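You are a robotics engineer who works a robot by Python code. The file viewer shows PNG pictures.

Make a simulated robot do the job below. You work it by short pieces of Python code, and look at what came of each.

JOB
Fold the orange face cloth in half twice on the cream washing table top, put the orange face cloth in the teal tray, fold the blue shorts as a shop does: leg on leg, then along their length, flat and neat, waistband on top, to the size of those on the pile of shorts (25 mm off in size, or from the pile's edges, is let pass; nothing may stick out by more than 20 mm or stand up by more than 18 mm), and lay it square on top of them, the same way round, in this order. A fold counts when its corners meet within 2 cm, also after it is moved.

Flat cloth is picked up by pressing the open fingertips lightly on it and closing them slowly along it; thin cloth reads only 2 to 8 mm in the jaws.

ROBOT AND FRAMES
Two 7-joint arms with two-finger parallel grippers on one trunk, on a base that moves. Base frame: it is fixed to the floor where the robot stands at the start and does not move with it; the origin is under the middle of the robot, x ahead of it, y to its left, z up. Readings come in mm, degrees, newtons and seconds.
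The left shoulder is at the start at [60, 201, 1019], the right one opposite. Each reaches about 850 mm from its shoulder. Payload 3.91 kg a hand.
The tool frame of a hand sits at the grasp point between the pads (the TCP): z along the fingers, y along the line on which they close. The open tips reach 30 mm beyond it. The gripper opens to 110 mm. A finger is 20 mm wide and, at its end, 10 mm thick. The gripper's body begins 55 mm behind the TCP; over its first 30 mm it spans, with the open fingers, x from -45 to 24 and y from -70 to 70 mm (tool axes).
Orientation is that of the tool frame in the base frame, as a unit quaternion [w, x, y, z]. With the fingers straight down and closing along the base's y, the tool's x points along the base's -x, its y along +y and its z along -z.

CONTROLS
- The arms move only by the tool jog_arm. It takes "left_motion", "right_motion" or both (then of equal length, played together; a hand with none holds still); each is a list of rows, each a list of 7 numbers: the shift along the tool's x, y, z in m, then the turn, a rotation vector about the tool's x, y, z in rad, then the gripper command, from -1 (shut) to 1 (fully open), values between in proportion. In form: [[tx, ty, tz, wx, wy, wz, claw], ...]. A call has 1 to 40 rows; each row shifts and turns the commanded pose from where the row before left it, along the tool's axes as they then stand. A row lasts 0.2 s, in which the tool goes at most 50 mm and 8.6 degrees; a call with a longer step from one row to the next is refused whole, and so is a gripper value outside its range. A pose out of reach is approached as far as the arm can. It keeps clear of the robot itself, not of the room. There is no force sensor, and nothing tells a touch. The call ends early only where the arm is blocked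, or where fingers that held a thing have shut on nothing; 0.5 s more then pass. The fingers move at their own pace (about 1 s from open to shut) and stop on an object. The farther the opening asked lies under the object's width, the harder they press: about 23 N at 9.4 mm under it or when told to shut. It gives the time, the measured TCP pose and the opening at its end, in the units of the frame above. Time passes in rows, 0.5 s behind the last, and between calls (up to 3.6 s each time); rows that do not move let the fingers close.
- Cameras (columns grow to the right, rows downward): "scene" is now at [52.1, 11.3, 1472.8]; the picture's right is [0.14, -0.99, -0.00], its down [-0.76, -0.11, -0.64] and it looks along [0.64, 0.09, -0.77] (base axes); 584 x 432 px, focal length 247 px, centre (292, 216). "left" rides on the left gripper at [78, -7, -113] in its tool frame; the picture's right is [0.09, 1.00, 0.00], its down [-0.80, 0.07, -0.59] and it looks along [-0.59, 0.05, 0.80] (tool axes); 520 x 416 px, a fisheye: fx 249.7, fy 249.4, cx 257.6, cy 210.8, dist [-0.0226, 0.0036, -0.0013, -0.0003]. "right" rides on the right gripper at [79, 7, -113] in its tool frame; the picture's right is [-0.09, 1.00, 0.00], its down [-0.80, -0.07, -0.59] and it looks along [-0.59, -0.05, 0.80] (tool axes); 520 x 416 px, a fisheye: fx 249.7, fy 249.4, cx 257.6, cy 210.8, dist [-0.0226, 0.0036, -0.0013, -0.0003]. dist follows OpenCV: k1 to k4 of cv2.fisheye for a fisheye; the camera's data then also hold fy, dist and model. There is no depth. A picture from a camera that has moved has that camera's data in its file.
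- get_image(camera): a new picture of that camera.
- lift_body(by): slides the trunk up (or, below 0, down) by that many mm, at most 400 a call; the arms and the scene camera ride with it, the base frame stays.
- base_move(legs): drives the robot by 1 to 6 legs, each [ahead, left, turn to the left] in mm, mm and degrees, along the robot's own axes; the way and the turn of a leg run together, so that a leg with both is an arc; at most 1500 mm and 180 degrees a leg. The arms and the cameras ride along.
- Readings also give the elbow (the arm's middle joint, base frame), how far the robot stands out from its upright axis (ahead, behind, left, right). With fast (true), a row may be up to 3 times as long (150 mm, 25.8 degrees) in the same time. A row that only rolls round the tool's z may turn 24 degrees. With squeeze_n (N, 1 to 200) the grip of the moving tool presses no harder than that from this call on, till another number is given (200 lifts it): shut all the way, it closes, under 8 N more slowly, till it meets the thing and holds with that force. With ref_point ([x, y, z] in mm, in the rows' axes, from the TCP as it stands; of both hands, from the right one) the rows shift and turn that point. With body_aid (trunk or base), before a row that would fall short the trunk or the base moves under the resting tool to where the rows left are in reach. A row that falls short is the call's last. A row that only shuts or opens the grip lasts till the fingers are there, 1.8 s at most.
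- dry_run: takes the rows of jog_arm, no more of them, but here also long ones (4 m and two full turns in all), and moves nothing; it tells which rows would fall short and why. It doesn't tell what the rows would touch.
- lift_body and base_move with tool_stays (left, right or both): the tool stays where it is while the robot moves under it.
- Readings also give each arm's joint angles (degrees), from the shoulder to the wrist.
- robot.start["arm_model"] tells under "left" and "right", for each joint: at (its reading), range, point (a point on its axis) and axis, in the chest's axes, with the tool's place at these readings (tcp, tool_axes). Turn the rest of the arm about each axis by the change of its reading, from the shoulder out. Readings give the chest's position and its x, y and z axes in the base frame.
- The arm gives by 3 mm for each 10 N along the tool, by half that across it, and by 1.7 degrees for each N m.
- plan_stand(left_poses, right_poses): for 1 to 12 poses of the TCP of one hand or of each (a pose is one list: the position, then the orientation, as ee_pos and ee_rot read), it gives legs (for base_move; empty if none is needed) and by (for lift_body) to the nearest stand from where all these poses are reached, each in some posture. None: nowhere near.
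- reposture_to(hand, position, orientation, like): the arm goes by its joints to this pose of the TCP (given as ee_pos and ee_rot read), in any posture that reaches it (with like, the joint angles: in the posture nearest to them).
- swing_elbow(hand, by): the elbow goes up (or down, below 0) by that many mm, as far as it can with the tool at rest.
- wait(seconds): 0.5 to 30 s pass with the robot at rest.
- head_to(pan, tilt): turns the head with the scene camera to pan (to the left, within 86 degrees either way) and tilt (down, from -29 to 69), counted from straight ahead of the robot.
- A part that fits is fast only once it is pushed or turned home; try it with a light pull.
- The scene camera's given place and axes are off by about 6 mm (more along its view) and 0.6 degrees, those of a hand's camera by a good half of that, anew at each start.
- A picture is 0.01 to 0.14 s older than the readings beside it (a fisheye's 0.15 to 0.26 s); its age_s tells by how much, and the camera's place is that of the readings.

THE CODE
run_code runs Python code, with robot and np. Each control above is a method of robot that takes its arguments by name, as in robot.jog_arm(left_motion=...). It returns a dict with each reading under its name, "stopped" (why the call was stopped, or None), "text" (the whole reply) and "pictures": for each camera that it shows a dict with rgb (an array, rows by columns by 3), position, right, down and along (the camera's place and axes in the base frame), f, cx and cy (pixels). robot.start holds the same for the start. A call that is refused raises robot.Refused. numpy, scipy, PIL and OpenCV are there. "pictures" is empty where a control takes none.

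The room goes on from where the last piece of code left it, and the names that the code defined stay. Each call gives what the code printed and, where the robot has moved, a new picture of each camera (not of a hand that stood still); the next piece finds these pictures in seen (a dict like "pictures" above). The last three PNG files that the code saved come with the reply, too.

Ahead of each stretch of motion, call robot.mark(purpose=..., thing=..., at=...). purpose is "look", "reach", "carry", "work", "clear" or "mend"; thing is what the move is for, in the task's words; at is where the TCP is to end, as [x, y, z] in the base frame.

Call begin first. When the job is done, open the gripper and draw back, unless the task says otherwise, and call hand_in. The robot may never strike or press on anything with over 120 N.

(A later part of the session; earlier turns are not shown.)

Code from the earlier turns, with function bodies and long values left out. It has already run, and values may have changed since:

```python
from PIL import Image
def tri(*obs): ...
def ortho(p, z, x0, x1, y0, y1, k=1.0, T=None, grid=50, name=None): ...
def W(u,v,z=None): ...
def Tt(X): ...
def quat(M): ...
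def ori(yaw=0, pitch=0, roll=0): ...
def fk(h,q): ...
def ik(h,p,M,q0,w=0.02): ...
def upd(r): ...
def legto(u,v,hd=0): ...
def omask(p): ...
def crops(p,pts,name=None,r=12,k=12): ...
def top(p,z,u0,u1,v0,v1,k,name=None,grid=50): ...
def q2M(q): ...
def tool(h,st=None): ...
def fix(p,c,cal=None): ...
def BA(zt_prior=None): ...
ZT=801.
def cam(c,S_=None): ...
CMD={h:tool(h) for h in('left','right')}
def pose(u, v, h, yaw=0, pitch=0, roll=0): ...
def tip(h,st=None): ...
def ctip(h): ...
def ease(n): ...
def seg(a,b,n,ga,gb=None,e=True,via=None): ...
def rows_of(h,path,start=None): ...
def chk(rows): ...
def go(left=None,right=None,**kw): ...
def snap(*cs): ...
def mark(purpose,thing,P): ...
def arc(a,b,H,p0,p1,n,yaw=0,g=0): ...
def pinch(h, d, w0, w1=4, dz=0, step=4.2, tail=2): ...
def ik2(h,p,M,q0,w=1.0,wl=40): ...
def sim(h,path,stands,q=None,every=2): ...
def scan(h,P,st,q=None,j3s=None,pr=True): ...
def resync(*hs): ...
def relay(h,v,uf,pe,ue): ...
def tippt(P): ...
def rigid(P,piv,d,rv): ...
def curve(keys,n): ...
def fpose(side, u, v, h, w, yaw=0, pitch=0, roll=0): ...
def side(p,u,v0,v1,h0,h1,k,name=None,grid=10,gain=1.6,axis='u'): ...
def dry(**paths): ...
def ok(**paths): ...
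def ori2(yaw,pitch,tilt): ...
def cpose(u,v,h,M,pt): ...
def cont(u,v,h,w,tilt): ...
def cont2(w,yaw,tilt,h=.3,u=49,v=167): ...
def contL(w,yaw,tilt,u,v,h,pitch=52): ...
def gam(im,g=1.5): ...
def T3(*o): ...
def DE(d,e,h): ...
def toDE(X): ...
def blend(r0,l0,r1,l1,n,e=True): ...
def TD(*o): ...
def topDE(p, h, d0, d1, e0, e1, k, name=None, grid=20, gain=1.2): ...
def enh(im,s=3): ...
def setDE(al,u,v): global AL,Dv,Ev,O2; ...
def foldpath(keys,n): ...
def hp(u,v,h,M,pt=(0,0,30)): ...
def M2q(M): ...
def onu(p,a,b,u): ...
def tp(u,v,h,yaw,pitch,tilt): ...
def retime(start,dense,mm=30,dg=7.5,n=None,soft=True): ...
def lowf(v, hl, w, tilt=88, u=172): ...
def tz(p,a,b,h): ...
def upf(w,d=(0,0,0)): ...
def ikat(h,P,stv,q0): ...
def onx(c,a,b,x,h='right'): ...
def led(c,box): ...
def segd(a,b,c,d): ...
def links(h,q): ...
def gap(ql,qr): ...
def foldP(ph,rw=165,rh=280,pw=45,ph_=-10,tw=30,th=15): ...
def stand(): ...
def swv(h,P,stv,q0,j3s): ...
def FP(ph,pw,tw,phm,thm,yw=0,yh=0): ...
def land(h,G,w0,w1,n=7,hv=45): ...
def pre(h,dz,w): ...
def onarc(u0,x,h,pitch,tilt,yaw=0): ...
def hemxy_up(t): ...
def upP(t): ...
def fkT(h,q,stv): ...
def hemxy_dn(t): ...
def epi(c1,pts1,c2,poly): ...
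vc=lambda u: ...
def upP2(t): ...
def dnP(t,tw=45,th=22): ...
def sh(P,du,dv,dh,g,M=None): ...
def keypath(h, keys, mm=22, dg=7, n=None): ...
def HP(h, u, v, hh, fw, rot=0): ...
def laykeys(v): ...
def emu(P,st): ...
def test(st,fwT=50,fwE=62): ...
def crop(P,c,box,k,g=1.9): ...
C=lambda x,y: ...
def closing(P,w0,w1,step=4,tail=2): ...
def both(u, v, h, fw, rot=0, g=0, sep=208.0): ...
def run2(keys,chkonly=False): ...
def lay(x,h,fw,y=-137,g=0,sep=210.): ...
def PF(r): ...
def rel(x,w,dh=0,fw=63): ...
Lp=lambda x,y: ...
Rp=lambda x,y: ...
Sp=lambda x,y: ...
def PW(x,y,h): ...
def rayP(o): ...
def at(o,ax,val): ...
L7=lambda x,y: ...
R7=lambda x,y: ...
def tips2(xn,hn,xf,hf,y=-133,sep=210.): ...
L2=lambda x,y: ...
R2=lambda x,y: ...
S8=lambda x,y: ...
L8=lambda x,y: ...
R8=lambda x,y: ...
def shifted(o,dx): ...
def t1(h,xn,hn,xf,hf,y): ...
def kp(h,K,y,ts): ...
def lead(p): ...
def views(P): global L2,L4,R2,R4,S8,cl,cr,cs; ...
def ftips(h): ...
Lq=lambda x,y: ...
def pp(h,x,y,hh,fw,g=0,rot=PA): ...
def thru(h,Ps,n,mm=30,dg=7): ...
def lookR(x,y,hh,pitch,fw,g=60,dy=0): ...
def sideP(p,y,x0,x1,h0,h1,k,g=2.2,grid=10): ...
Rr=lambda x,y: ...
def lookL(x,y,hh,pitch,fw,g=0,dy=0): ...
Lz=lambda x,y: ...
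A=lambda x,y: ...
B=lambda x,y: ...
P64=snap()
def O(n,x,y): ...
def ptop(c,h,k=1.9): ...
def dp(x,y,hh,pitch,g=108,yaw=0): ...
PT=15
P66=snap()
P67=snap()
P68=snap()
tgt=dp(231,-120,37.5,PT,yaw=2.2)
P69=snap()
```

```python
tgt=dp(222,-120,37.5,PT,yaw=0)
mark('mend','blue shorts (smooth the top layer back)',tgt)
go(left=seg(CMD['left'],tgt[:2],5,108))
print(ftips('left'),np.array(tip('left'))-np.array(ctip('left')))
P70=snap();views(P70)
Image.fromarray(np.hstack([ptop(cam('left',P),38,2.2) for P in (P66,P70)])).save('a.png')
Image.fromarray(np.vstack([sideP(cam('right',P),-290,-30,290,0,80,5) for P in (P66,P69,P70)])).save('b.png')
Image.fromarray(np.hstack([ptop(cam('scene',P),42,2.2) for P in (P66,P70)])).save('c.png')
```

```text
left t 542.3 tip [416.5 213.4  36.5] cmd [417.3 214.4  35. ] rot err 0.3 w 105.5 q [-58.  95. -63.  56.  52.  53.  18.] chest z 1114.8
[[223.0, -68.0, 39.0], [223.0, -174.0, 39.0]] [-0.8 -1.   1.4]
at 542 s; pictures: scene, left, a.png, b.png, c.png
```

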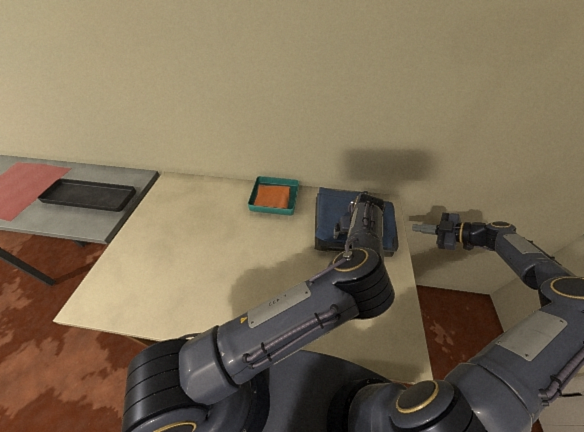

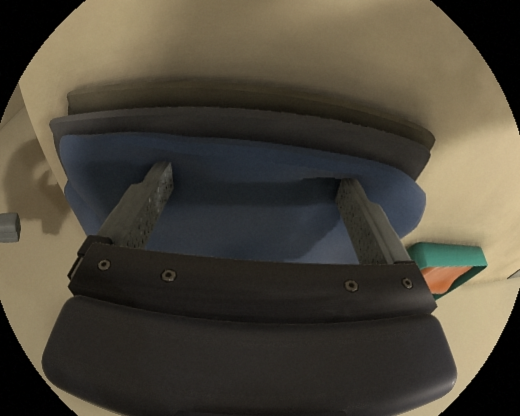

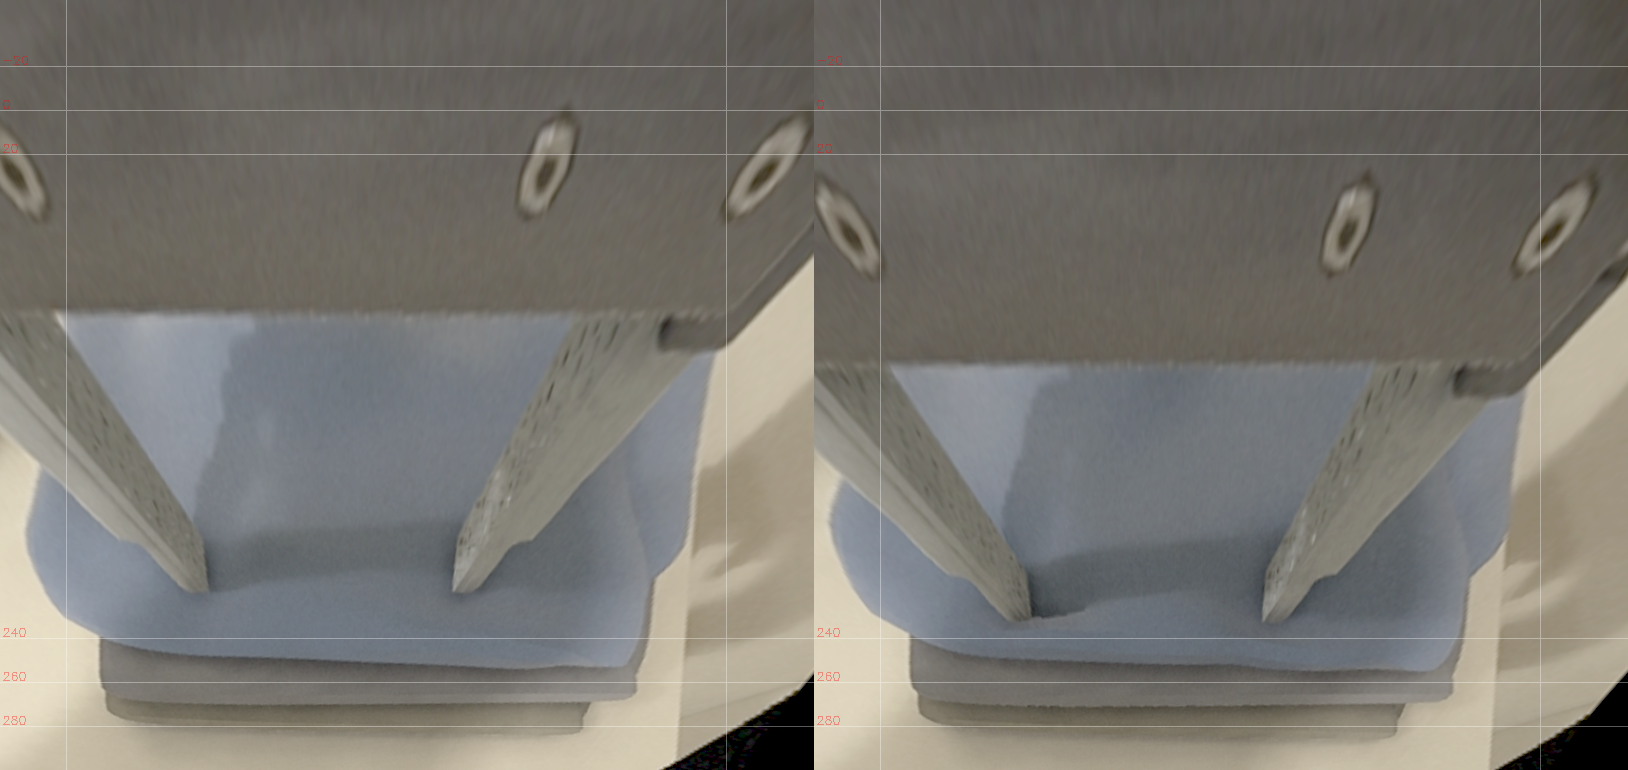

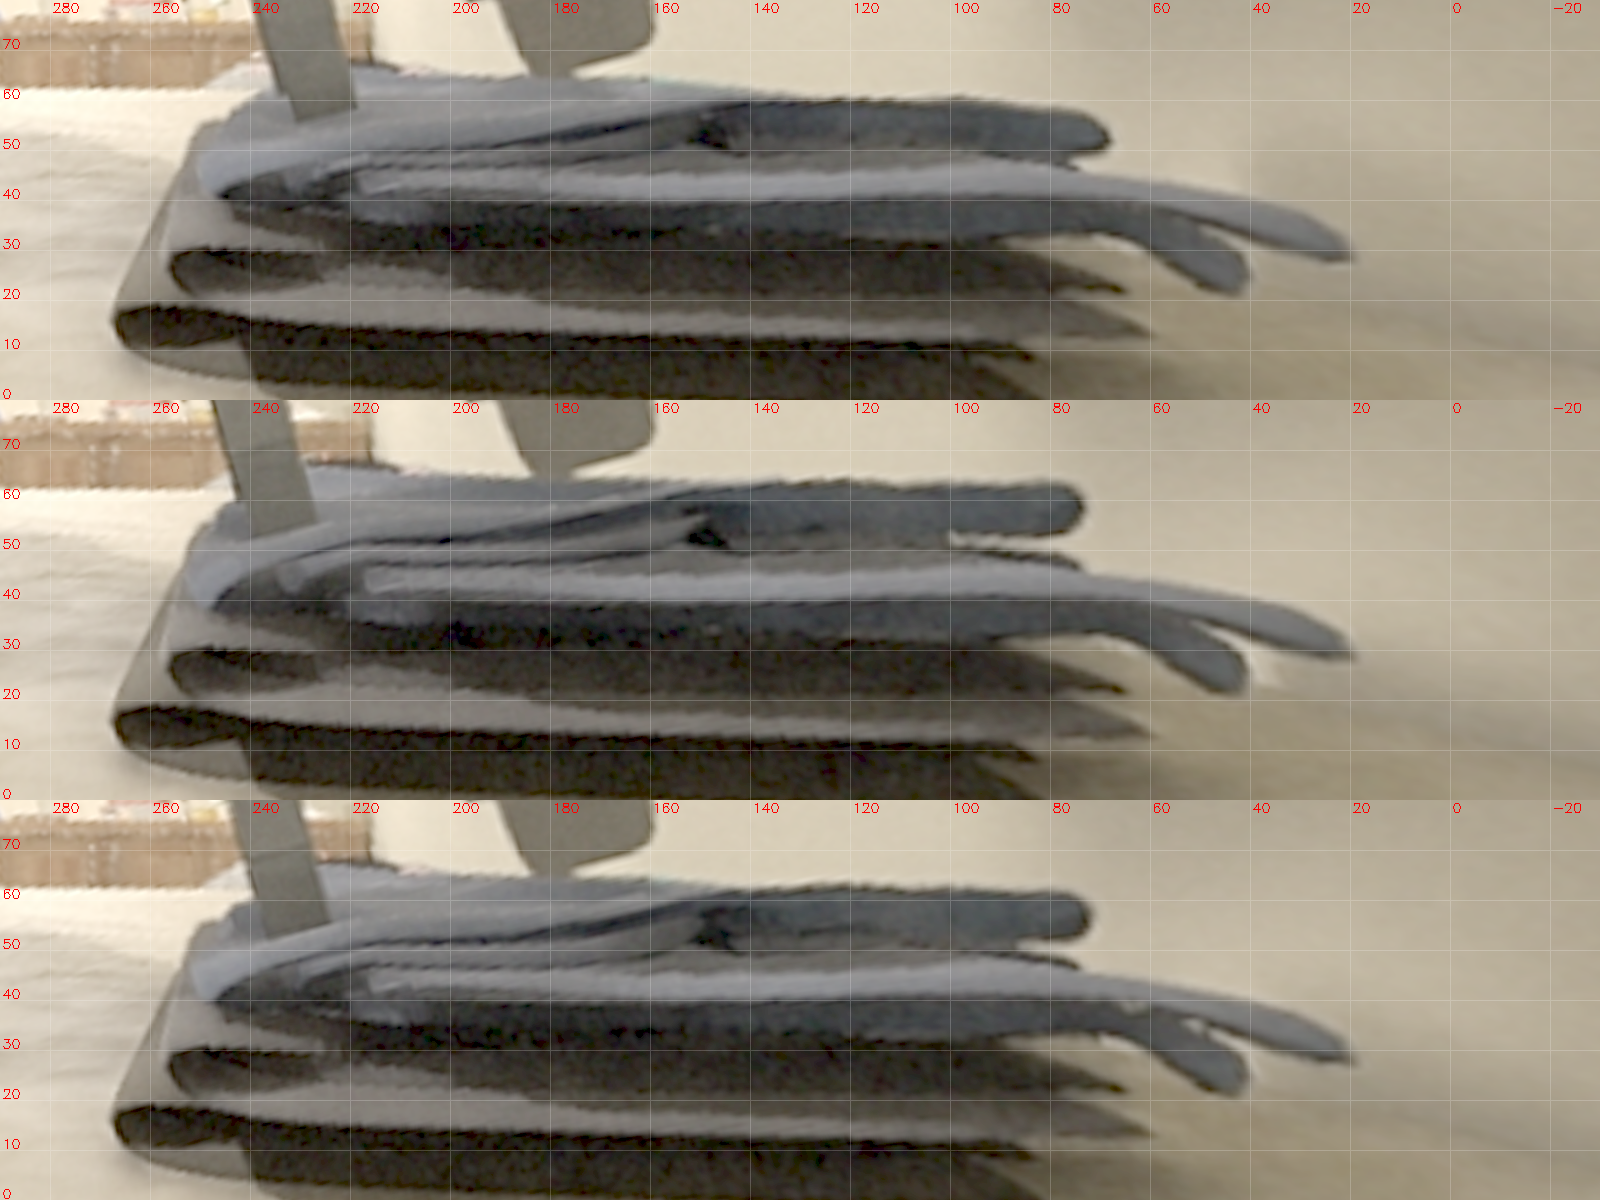

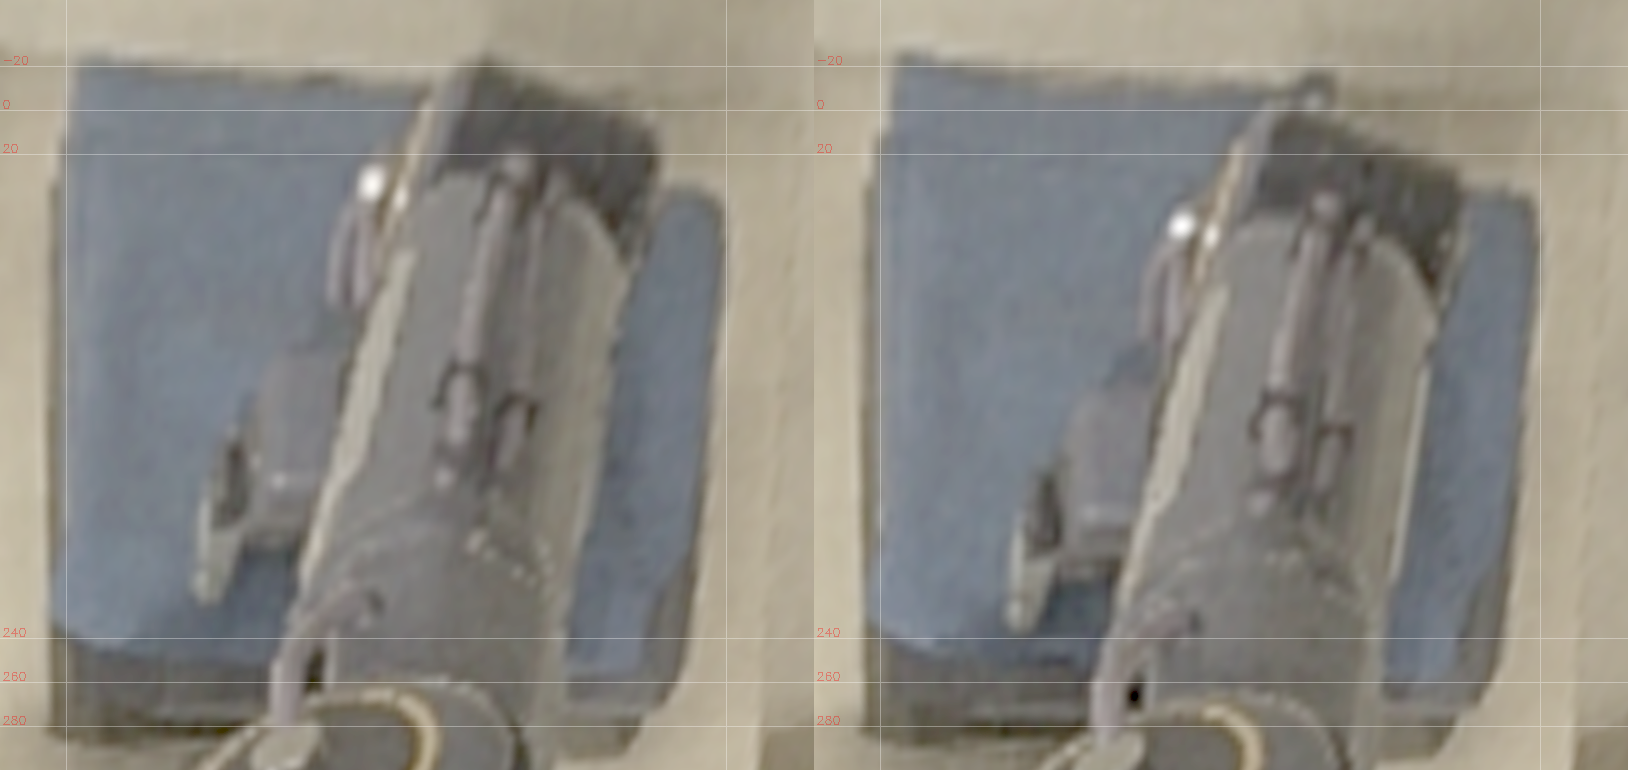

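```python
path=[dp(220.5,-120,39,PT),dp(219,-120,41,PT),dp(218,-120,45,PT),dp(219,-119,56,PT),dp(226,-114,72,PT+2,g=95),dp(232,-110,80,PT+3,g=85)]
go(left=path)
P71=snap();views(P71)
Image.fromarray(crop(P71,'left',(0,0,520,416),3)).save('a.png')
Image.fromarray(np.vstack([sideP(cam('right',P),-290,-30,290,0,80,5) for P in (P64,P70,P71)])).save('b.png')
Image.fromarray(np.hstack([ptop(cam('scene',P),42,2.2) for P in (P64,P71)])).save('c.png')
```

```text
left t 543.9 tip [405.8 223.2  77.5] cmd [406.7 223.8  77.1] rot err 0.2 w 85.5 q [-63.  90. -65.  66.  53.  51.  14.] chest z 1114.8
at 544 s; pictures: scene, left, a.png, b.png, c.png
```

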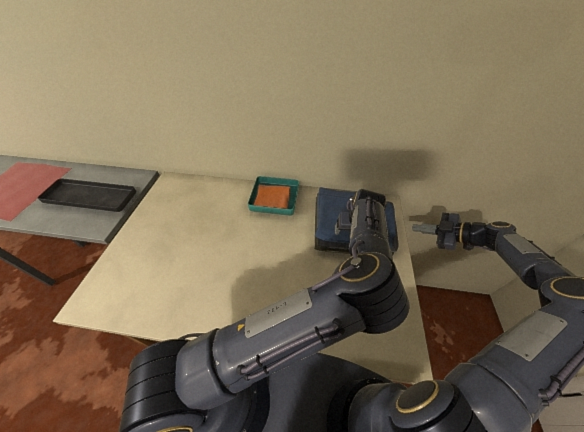

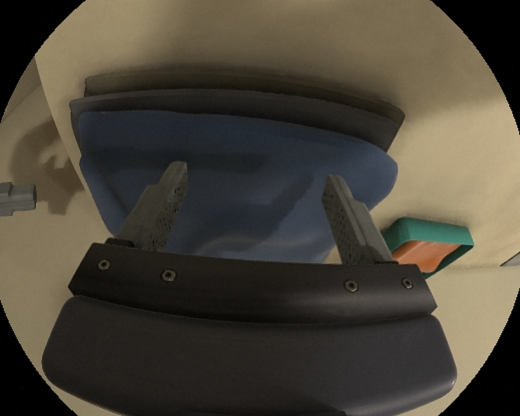

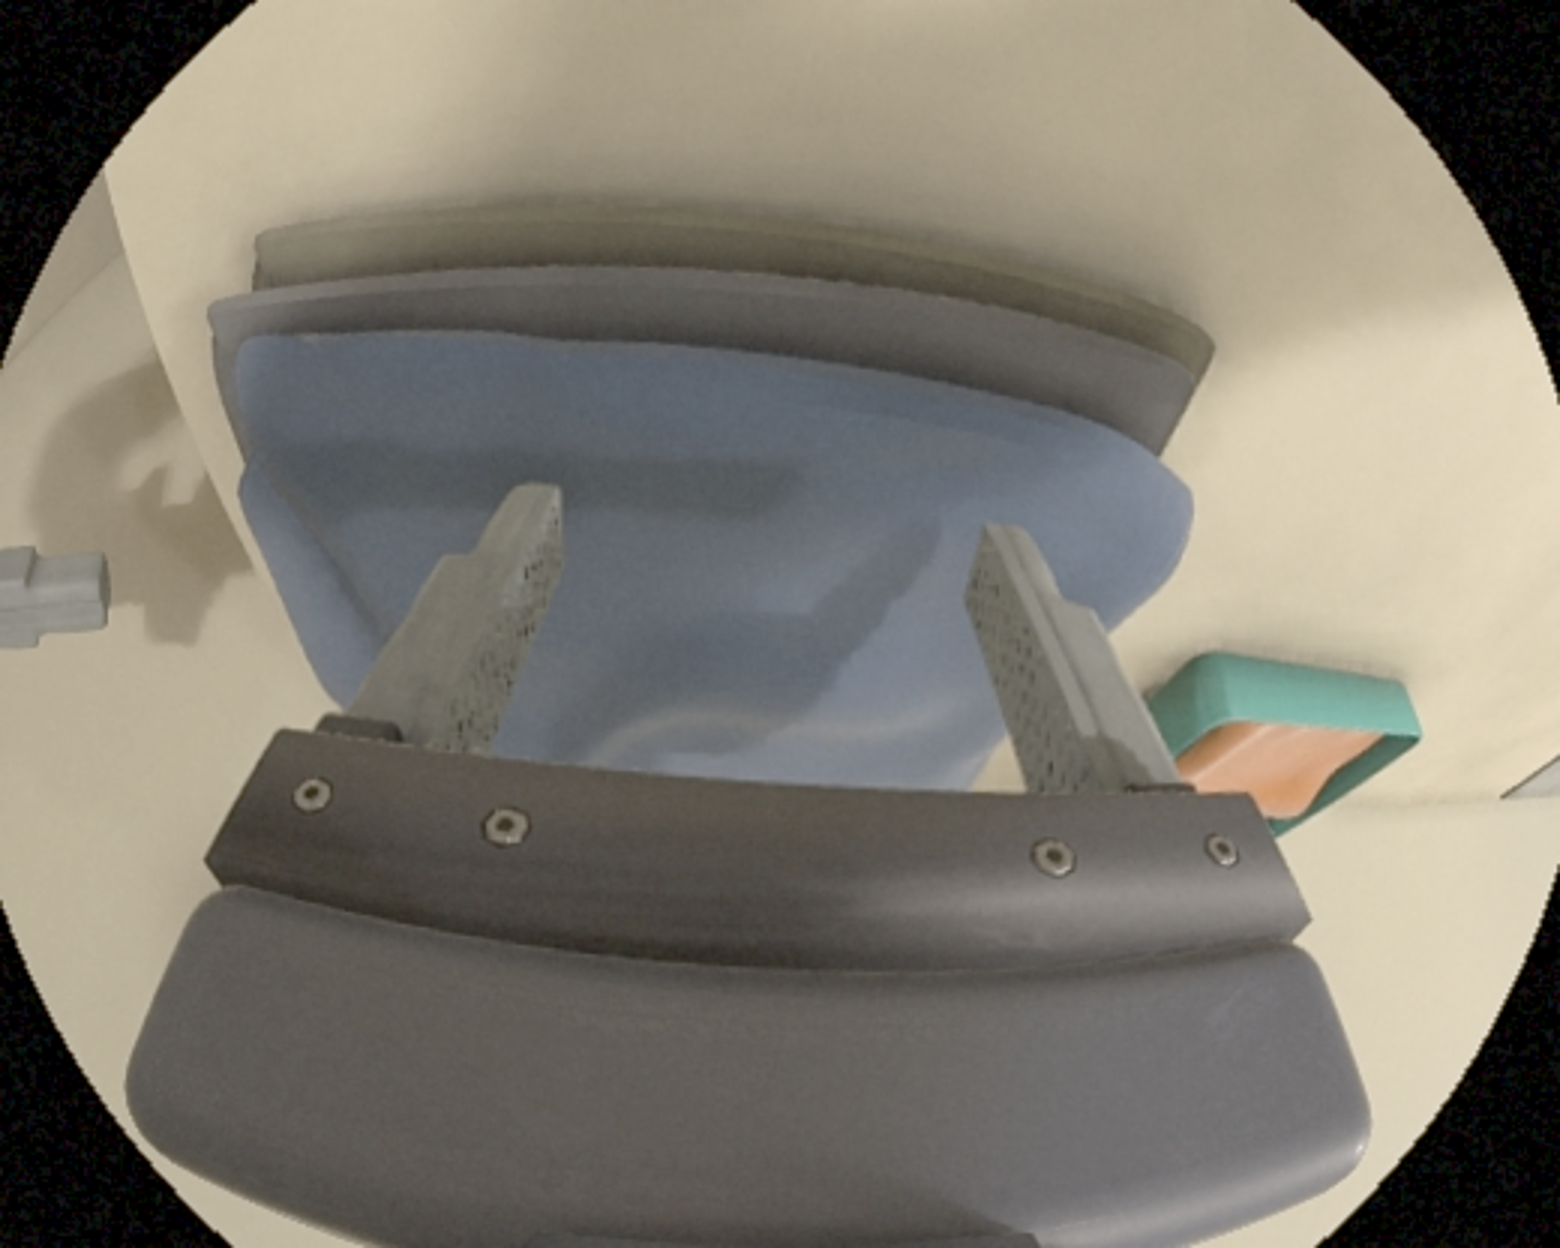

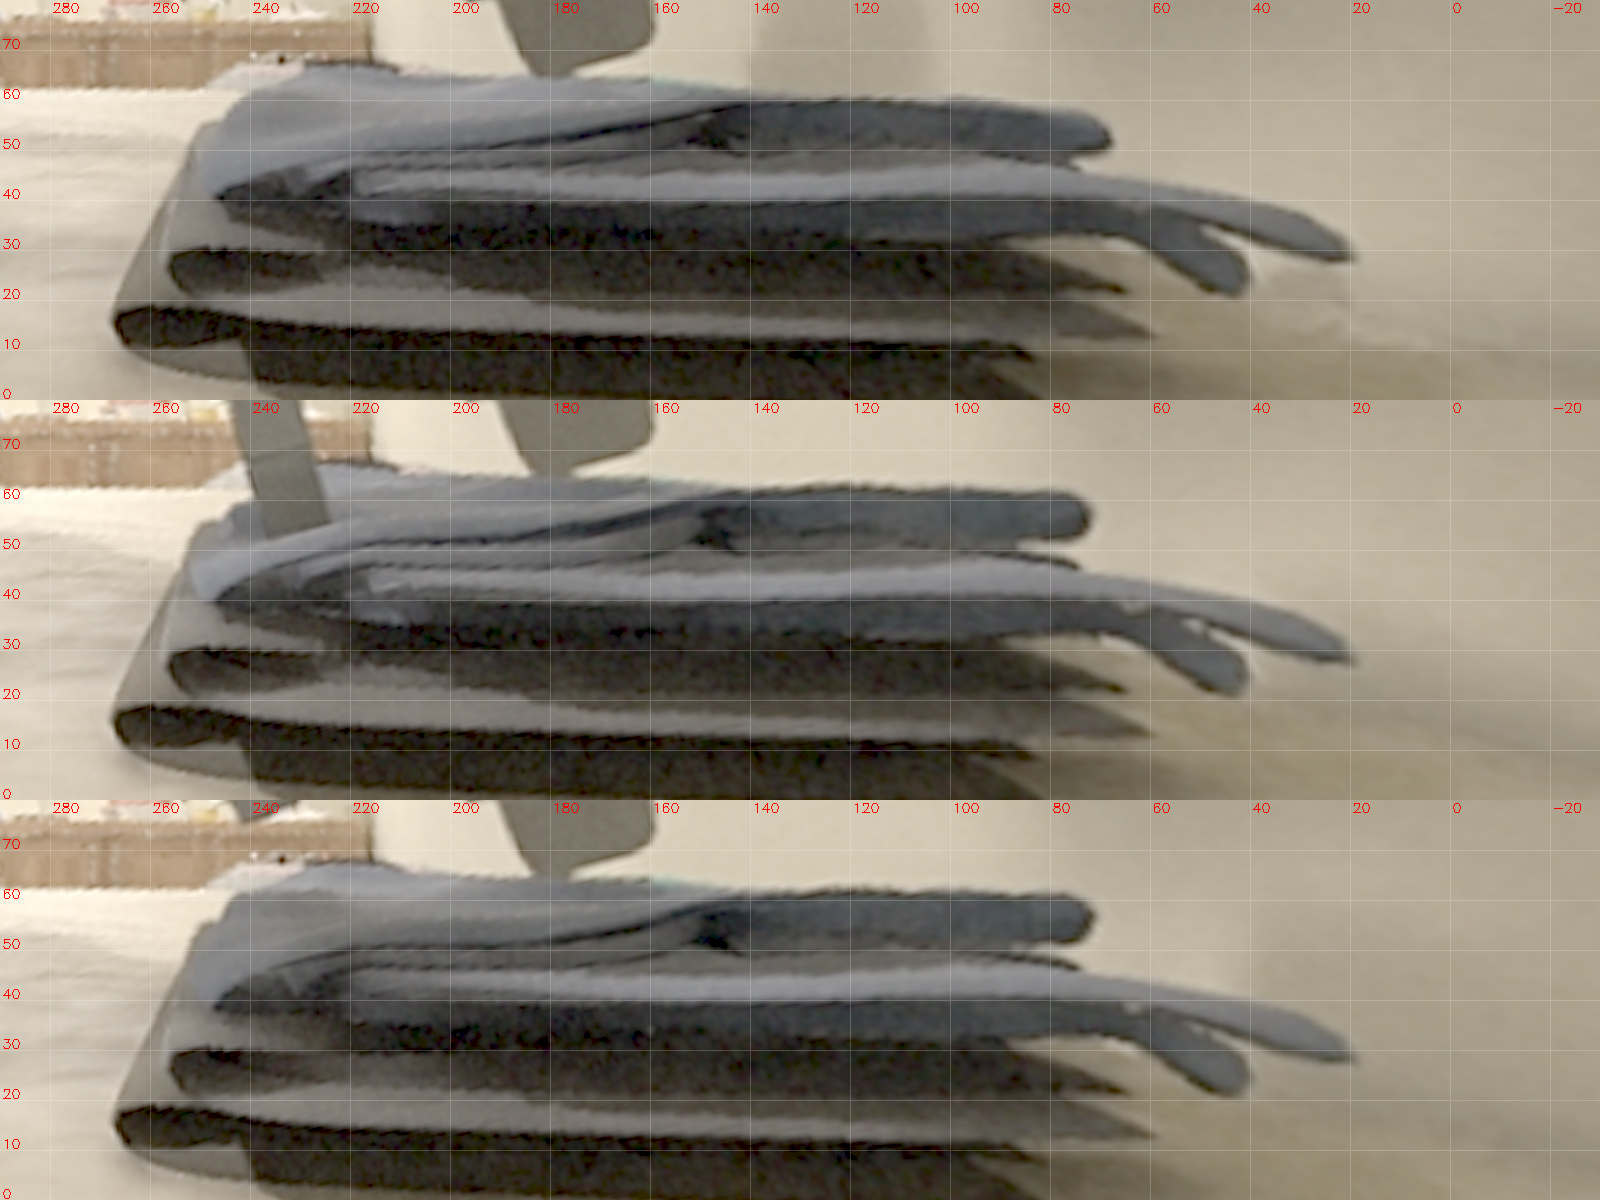

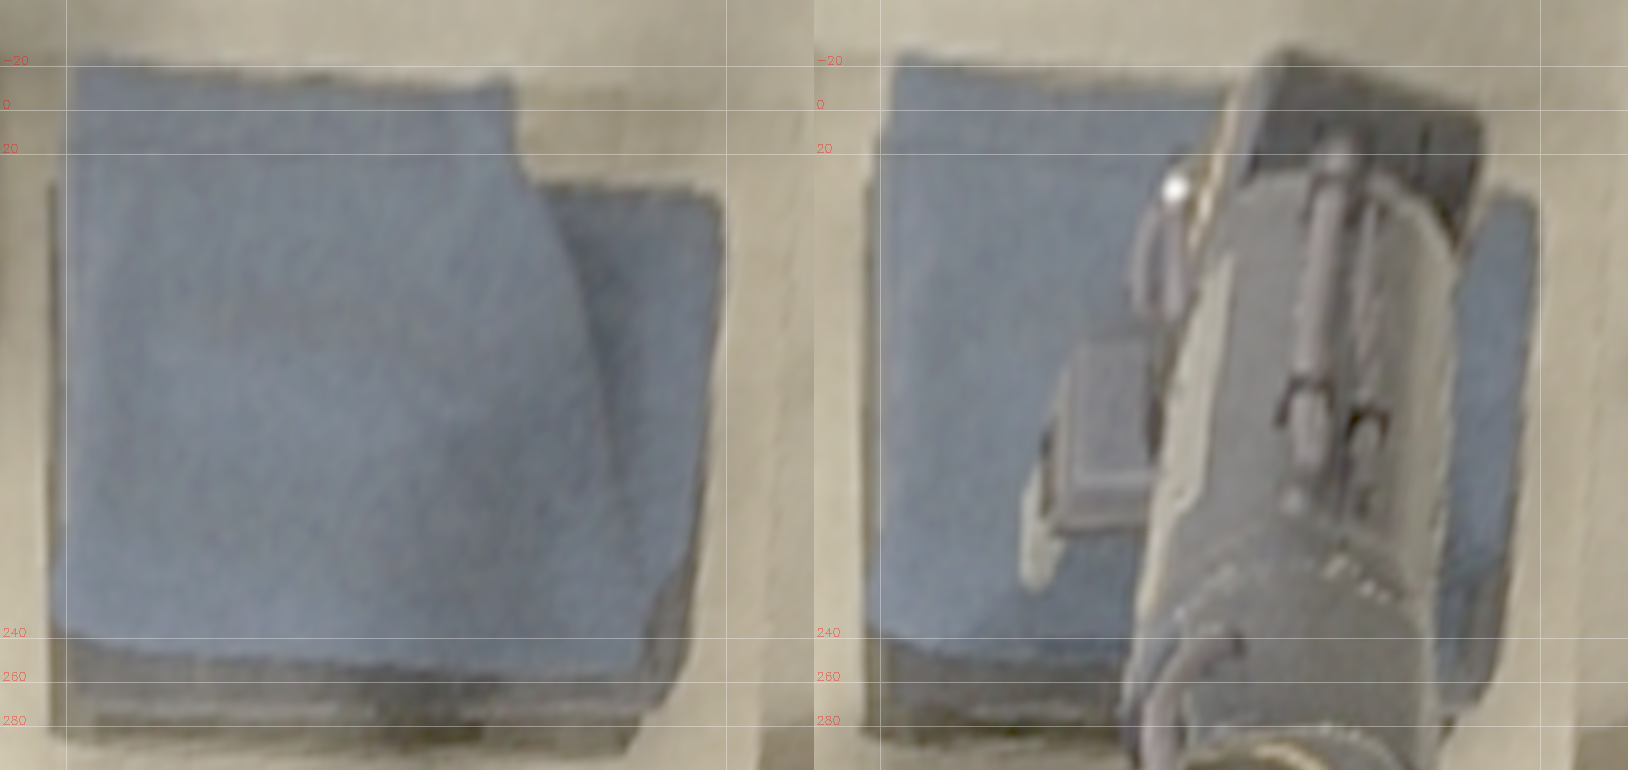

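```python
def tq(xf,hf,y=-52,w=26,a=40):
    return t1('left',xf+w*np.cos(np.radians(a)),hf-w*np.sin(np.radians(a)),xf,hf,y)
path=thru('left',[tq(266,66),tq(260,42)],15,dg=7.5)
path=[(p[0],p[1],max(26,85-(i+1)*6)) for i,p in enumerate(path)]
print(chk(rows_of('left',path)))
for p in path:
    M=p[1];print([PF(Tt(p[0]+30*M[:,2]+s*(p[2]+6)/2*M[:,1])-[0,0,ZT])[0] for s in(1,-1)],round(p[2]))
print(ok(left=path))
```

```text
(15, np.float64(16.2), np.float64(7.1))
[[233.0, -64.0, 81.0], [237.0, -149.0, 78.0]] 79
[[235.0, -60.0, 82.0], [247.0, -138.0, 75.0]] 73
[[237.0, -58.0, 83.0], [256.0, -127.0, 72.0]] 67
[[239.0, -55.0, 83.0], [263.0, -116.0, 69.0]] 61
[[242.0, -54.0, 83.0], [269.0, -106.0, 66.0]] 55
[[246.0, -53.0, 82.0], [274.0, -96.0, 64.0]] 49
[[249.0, -52.0, 81.0], [278.0, -86.0, 62.0]] 43
[[253.0, -51.0, 79.0], [281.0, -78.0, 60.0]] 37
[[257.0, -51.0, 77.0], [283.0, -70.0, 58.0]] 31
[[260.0, -51.0, 74.0], [284.0, -64.0, 57.0]] 26
[[262.0, -50.0, 72.0], [286.0, -59.0, 54.0]] 26
[[263.0, -50.0, 71.0], [288.0, -56.0, 51.0]] 26
[[264.0, -51.0, 69.0], [288.0, -53.0, 49.0]] 26
[[261.0, -52.0, 53.0], [286.0, -52.0, 33.0]] 26
[[258.0, -52.0, 44.0], [282.0, -52.0, 23.0]] 26
every row is in reach
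True
at 544 s; pictures: scene
```

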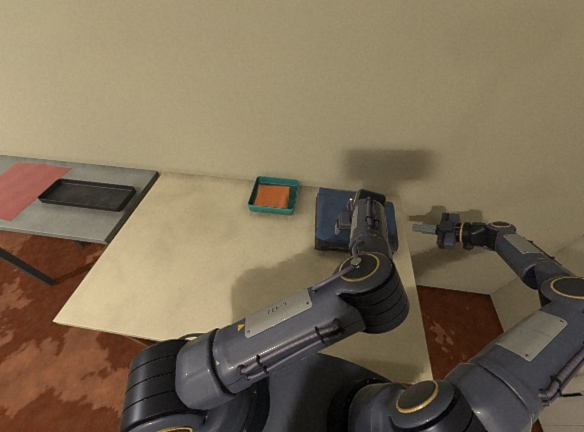

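```python
mark('mend','pile of shorts (back to its place)',tq(256,25))
go(left=path)
print(ftips('left'))
P72=snap();views(P72)
Image.fromarray(crop(P72,'left',(130,50,450,290),5)).save('a.png')
Image.fromarray(sideP(cam('right',P72),-52,140,320,0,90,8)).save('b.png')
```

```text
left t 547.4 tip [364.7 279.6  33.8] cmd [365.5 279.5  33.6] rot err 0.3 w 25.5 q [-70.  85. -46.  96.  27.   1. -56.] chest z 1114.9
[[261.0, -52.0, 42.0], [281.0, -52.0, 26.0]]
at 547 s; pictures: scene, left, a.png, b.png
```

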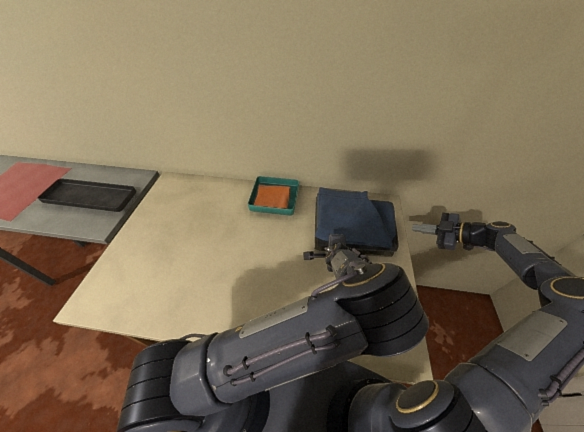

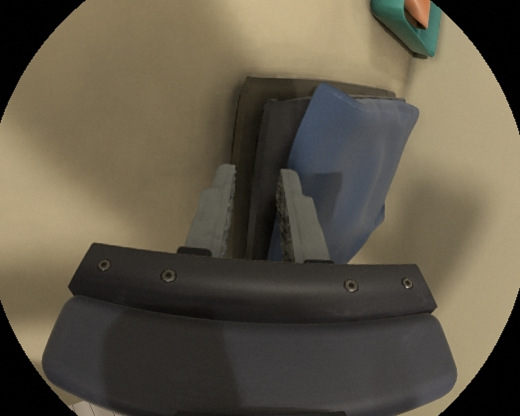

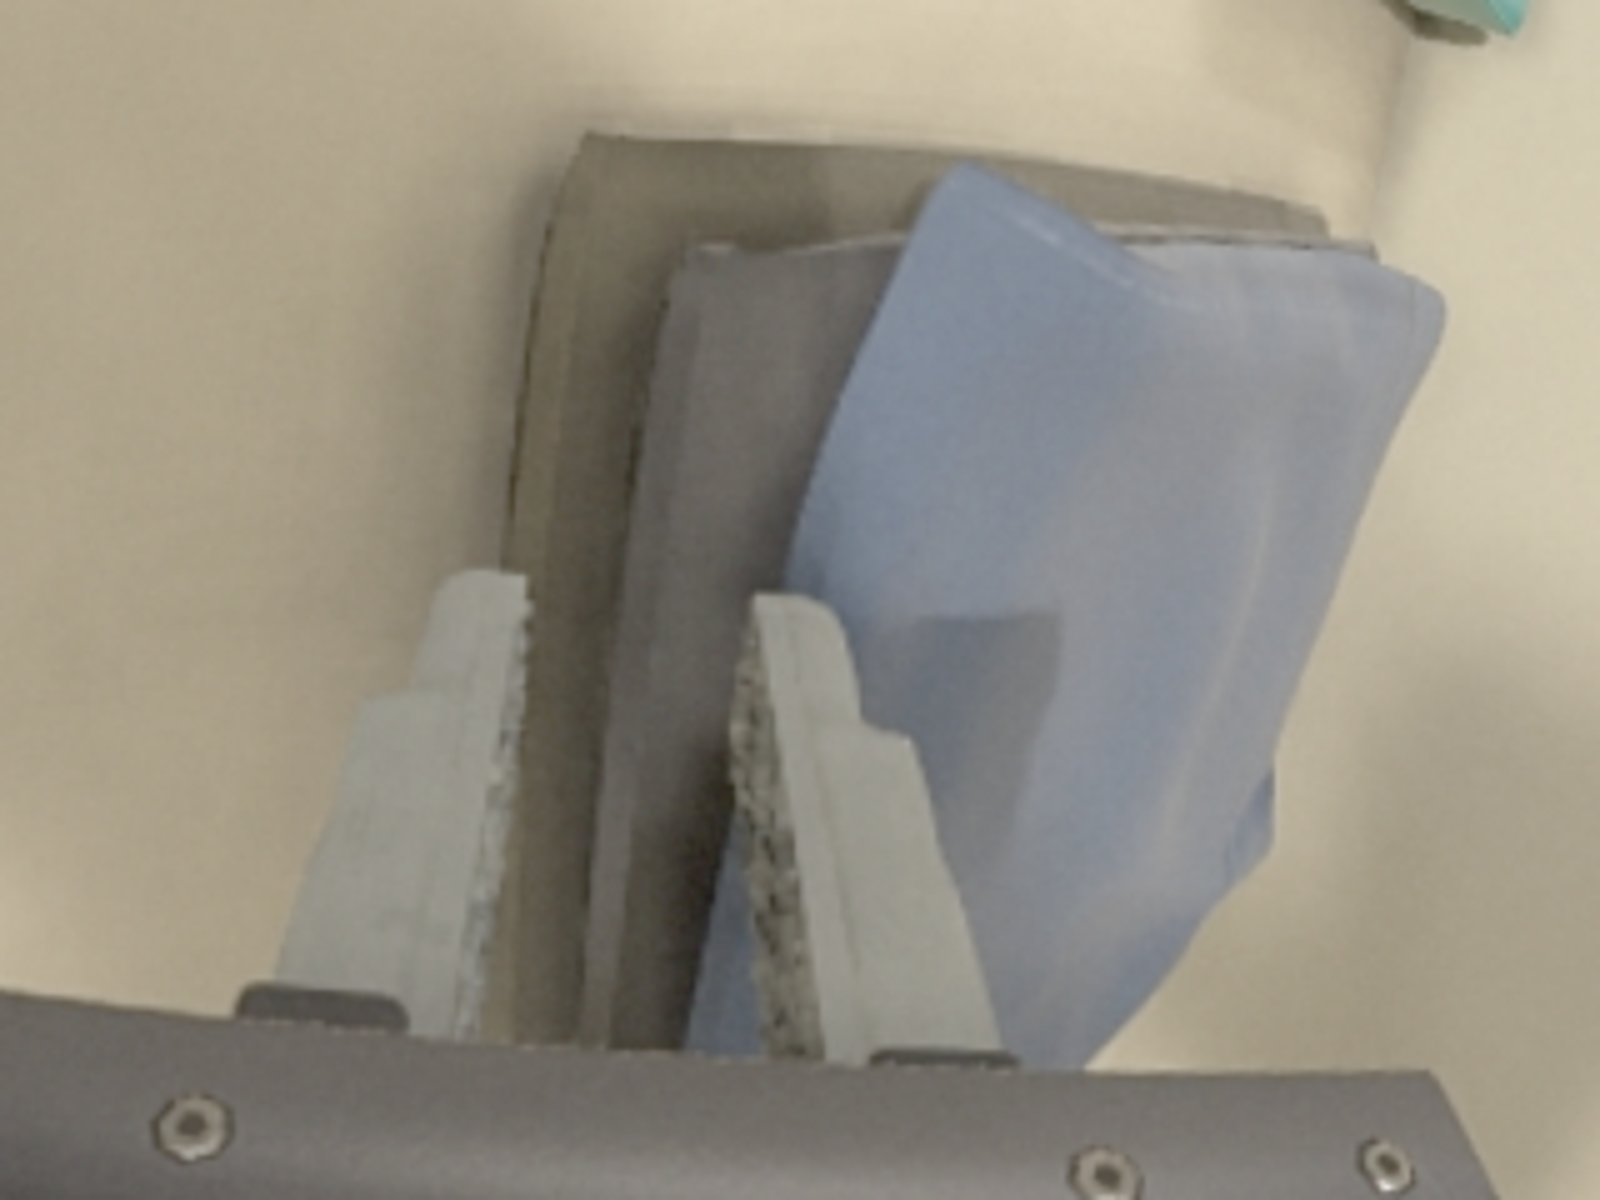

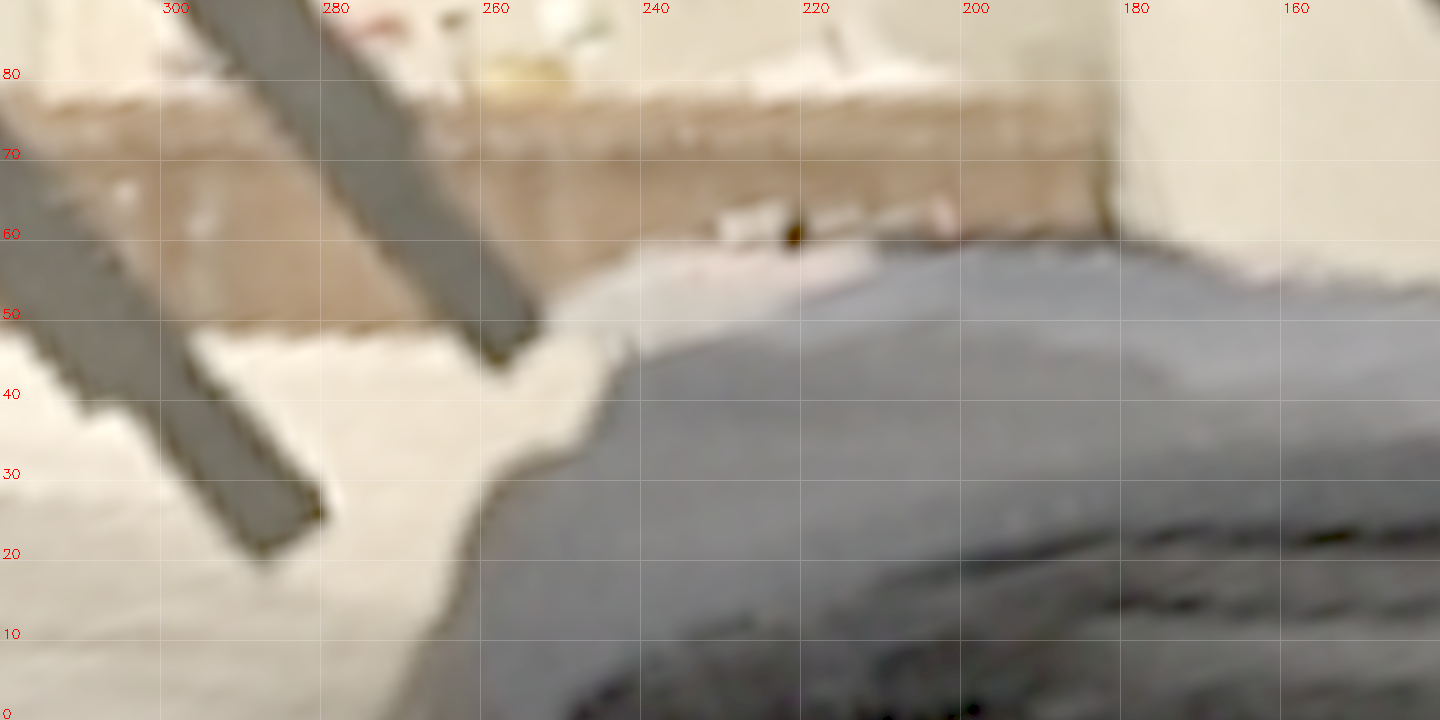

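```python
path=[tq(258.5,36),tq(256.5,29),tq(255.5,24.5),tq(255.5,23)]+[tq(255.5+13.5*t,23) for t in ease(6)]
go(left=path)
print(ftips('left'),np.array(tip('left'))-np.array(ctip('left')))
P73=snap();views(P73)
Image.fromarray(crop(P73,'left',(130,50,450,290),5)).save('a.png')
Image.fromarray(np.vstack([sideP(cam('right',P),-290,-30,290,0,80,5) for P in (P72,P73)])).save('b.png')
Image.fromarray(np.hstack([ptop(cam('scene',P),42,2.2) for P in (P72,P73)])).save('c.png')
```

```text
left t 549.7 tip [356.3 278.6  15.3] cmd [356.5 279.   14.6] rot err 0.3 w 25.5 q [-70.  87. -45.  96.  27.  -1. -55.] chest z 1114.8
[[269.0, -52.0, 24.0], [289.0, -52.0, 7.0]] [-0.2 -0.4  0.6]
at 550 s; pictures: scene, left, a.png, b.png, c.png
```

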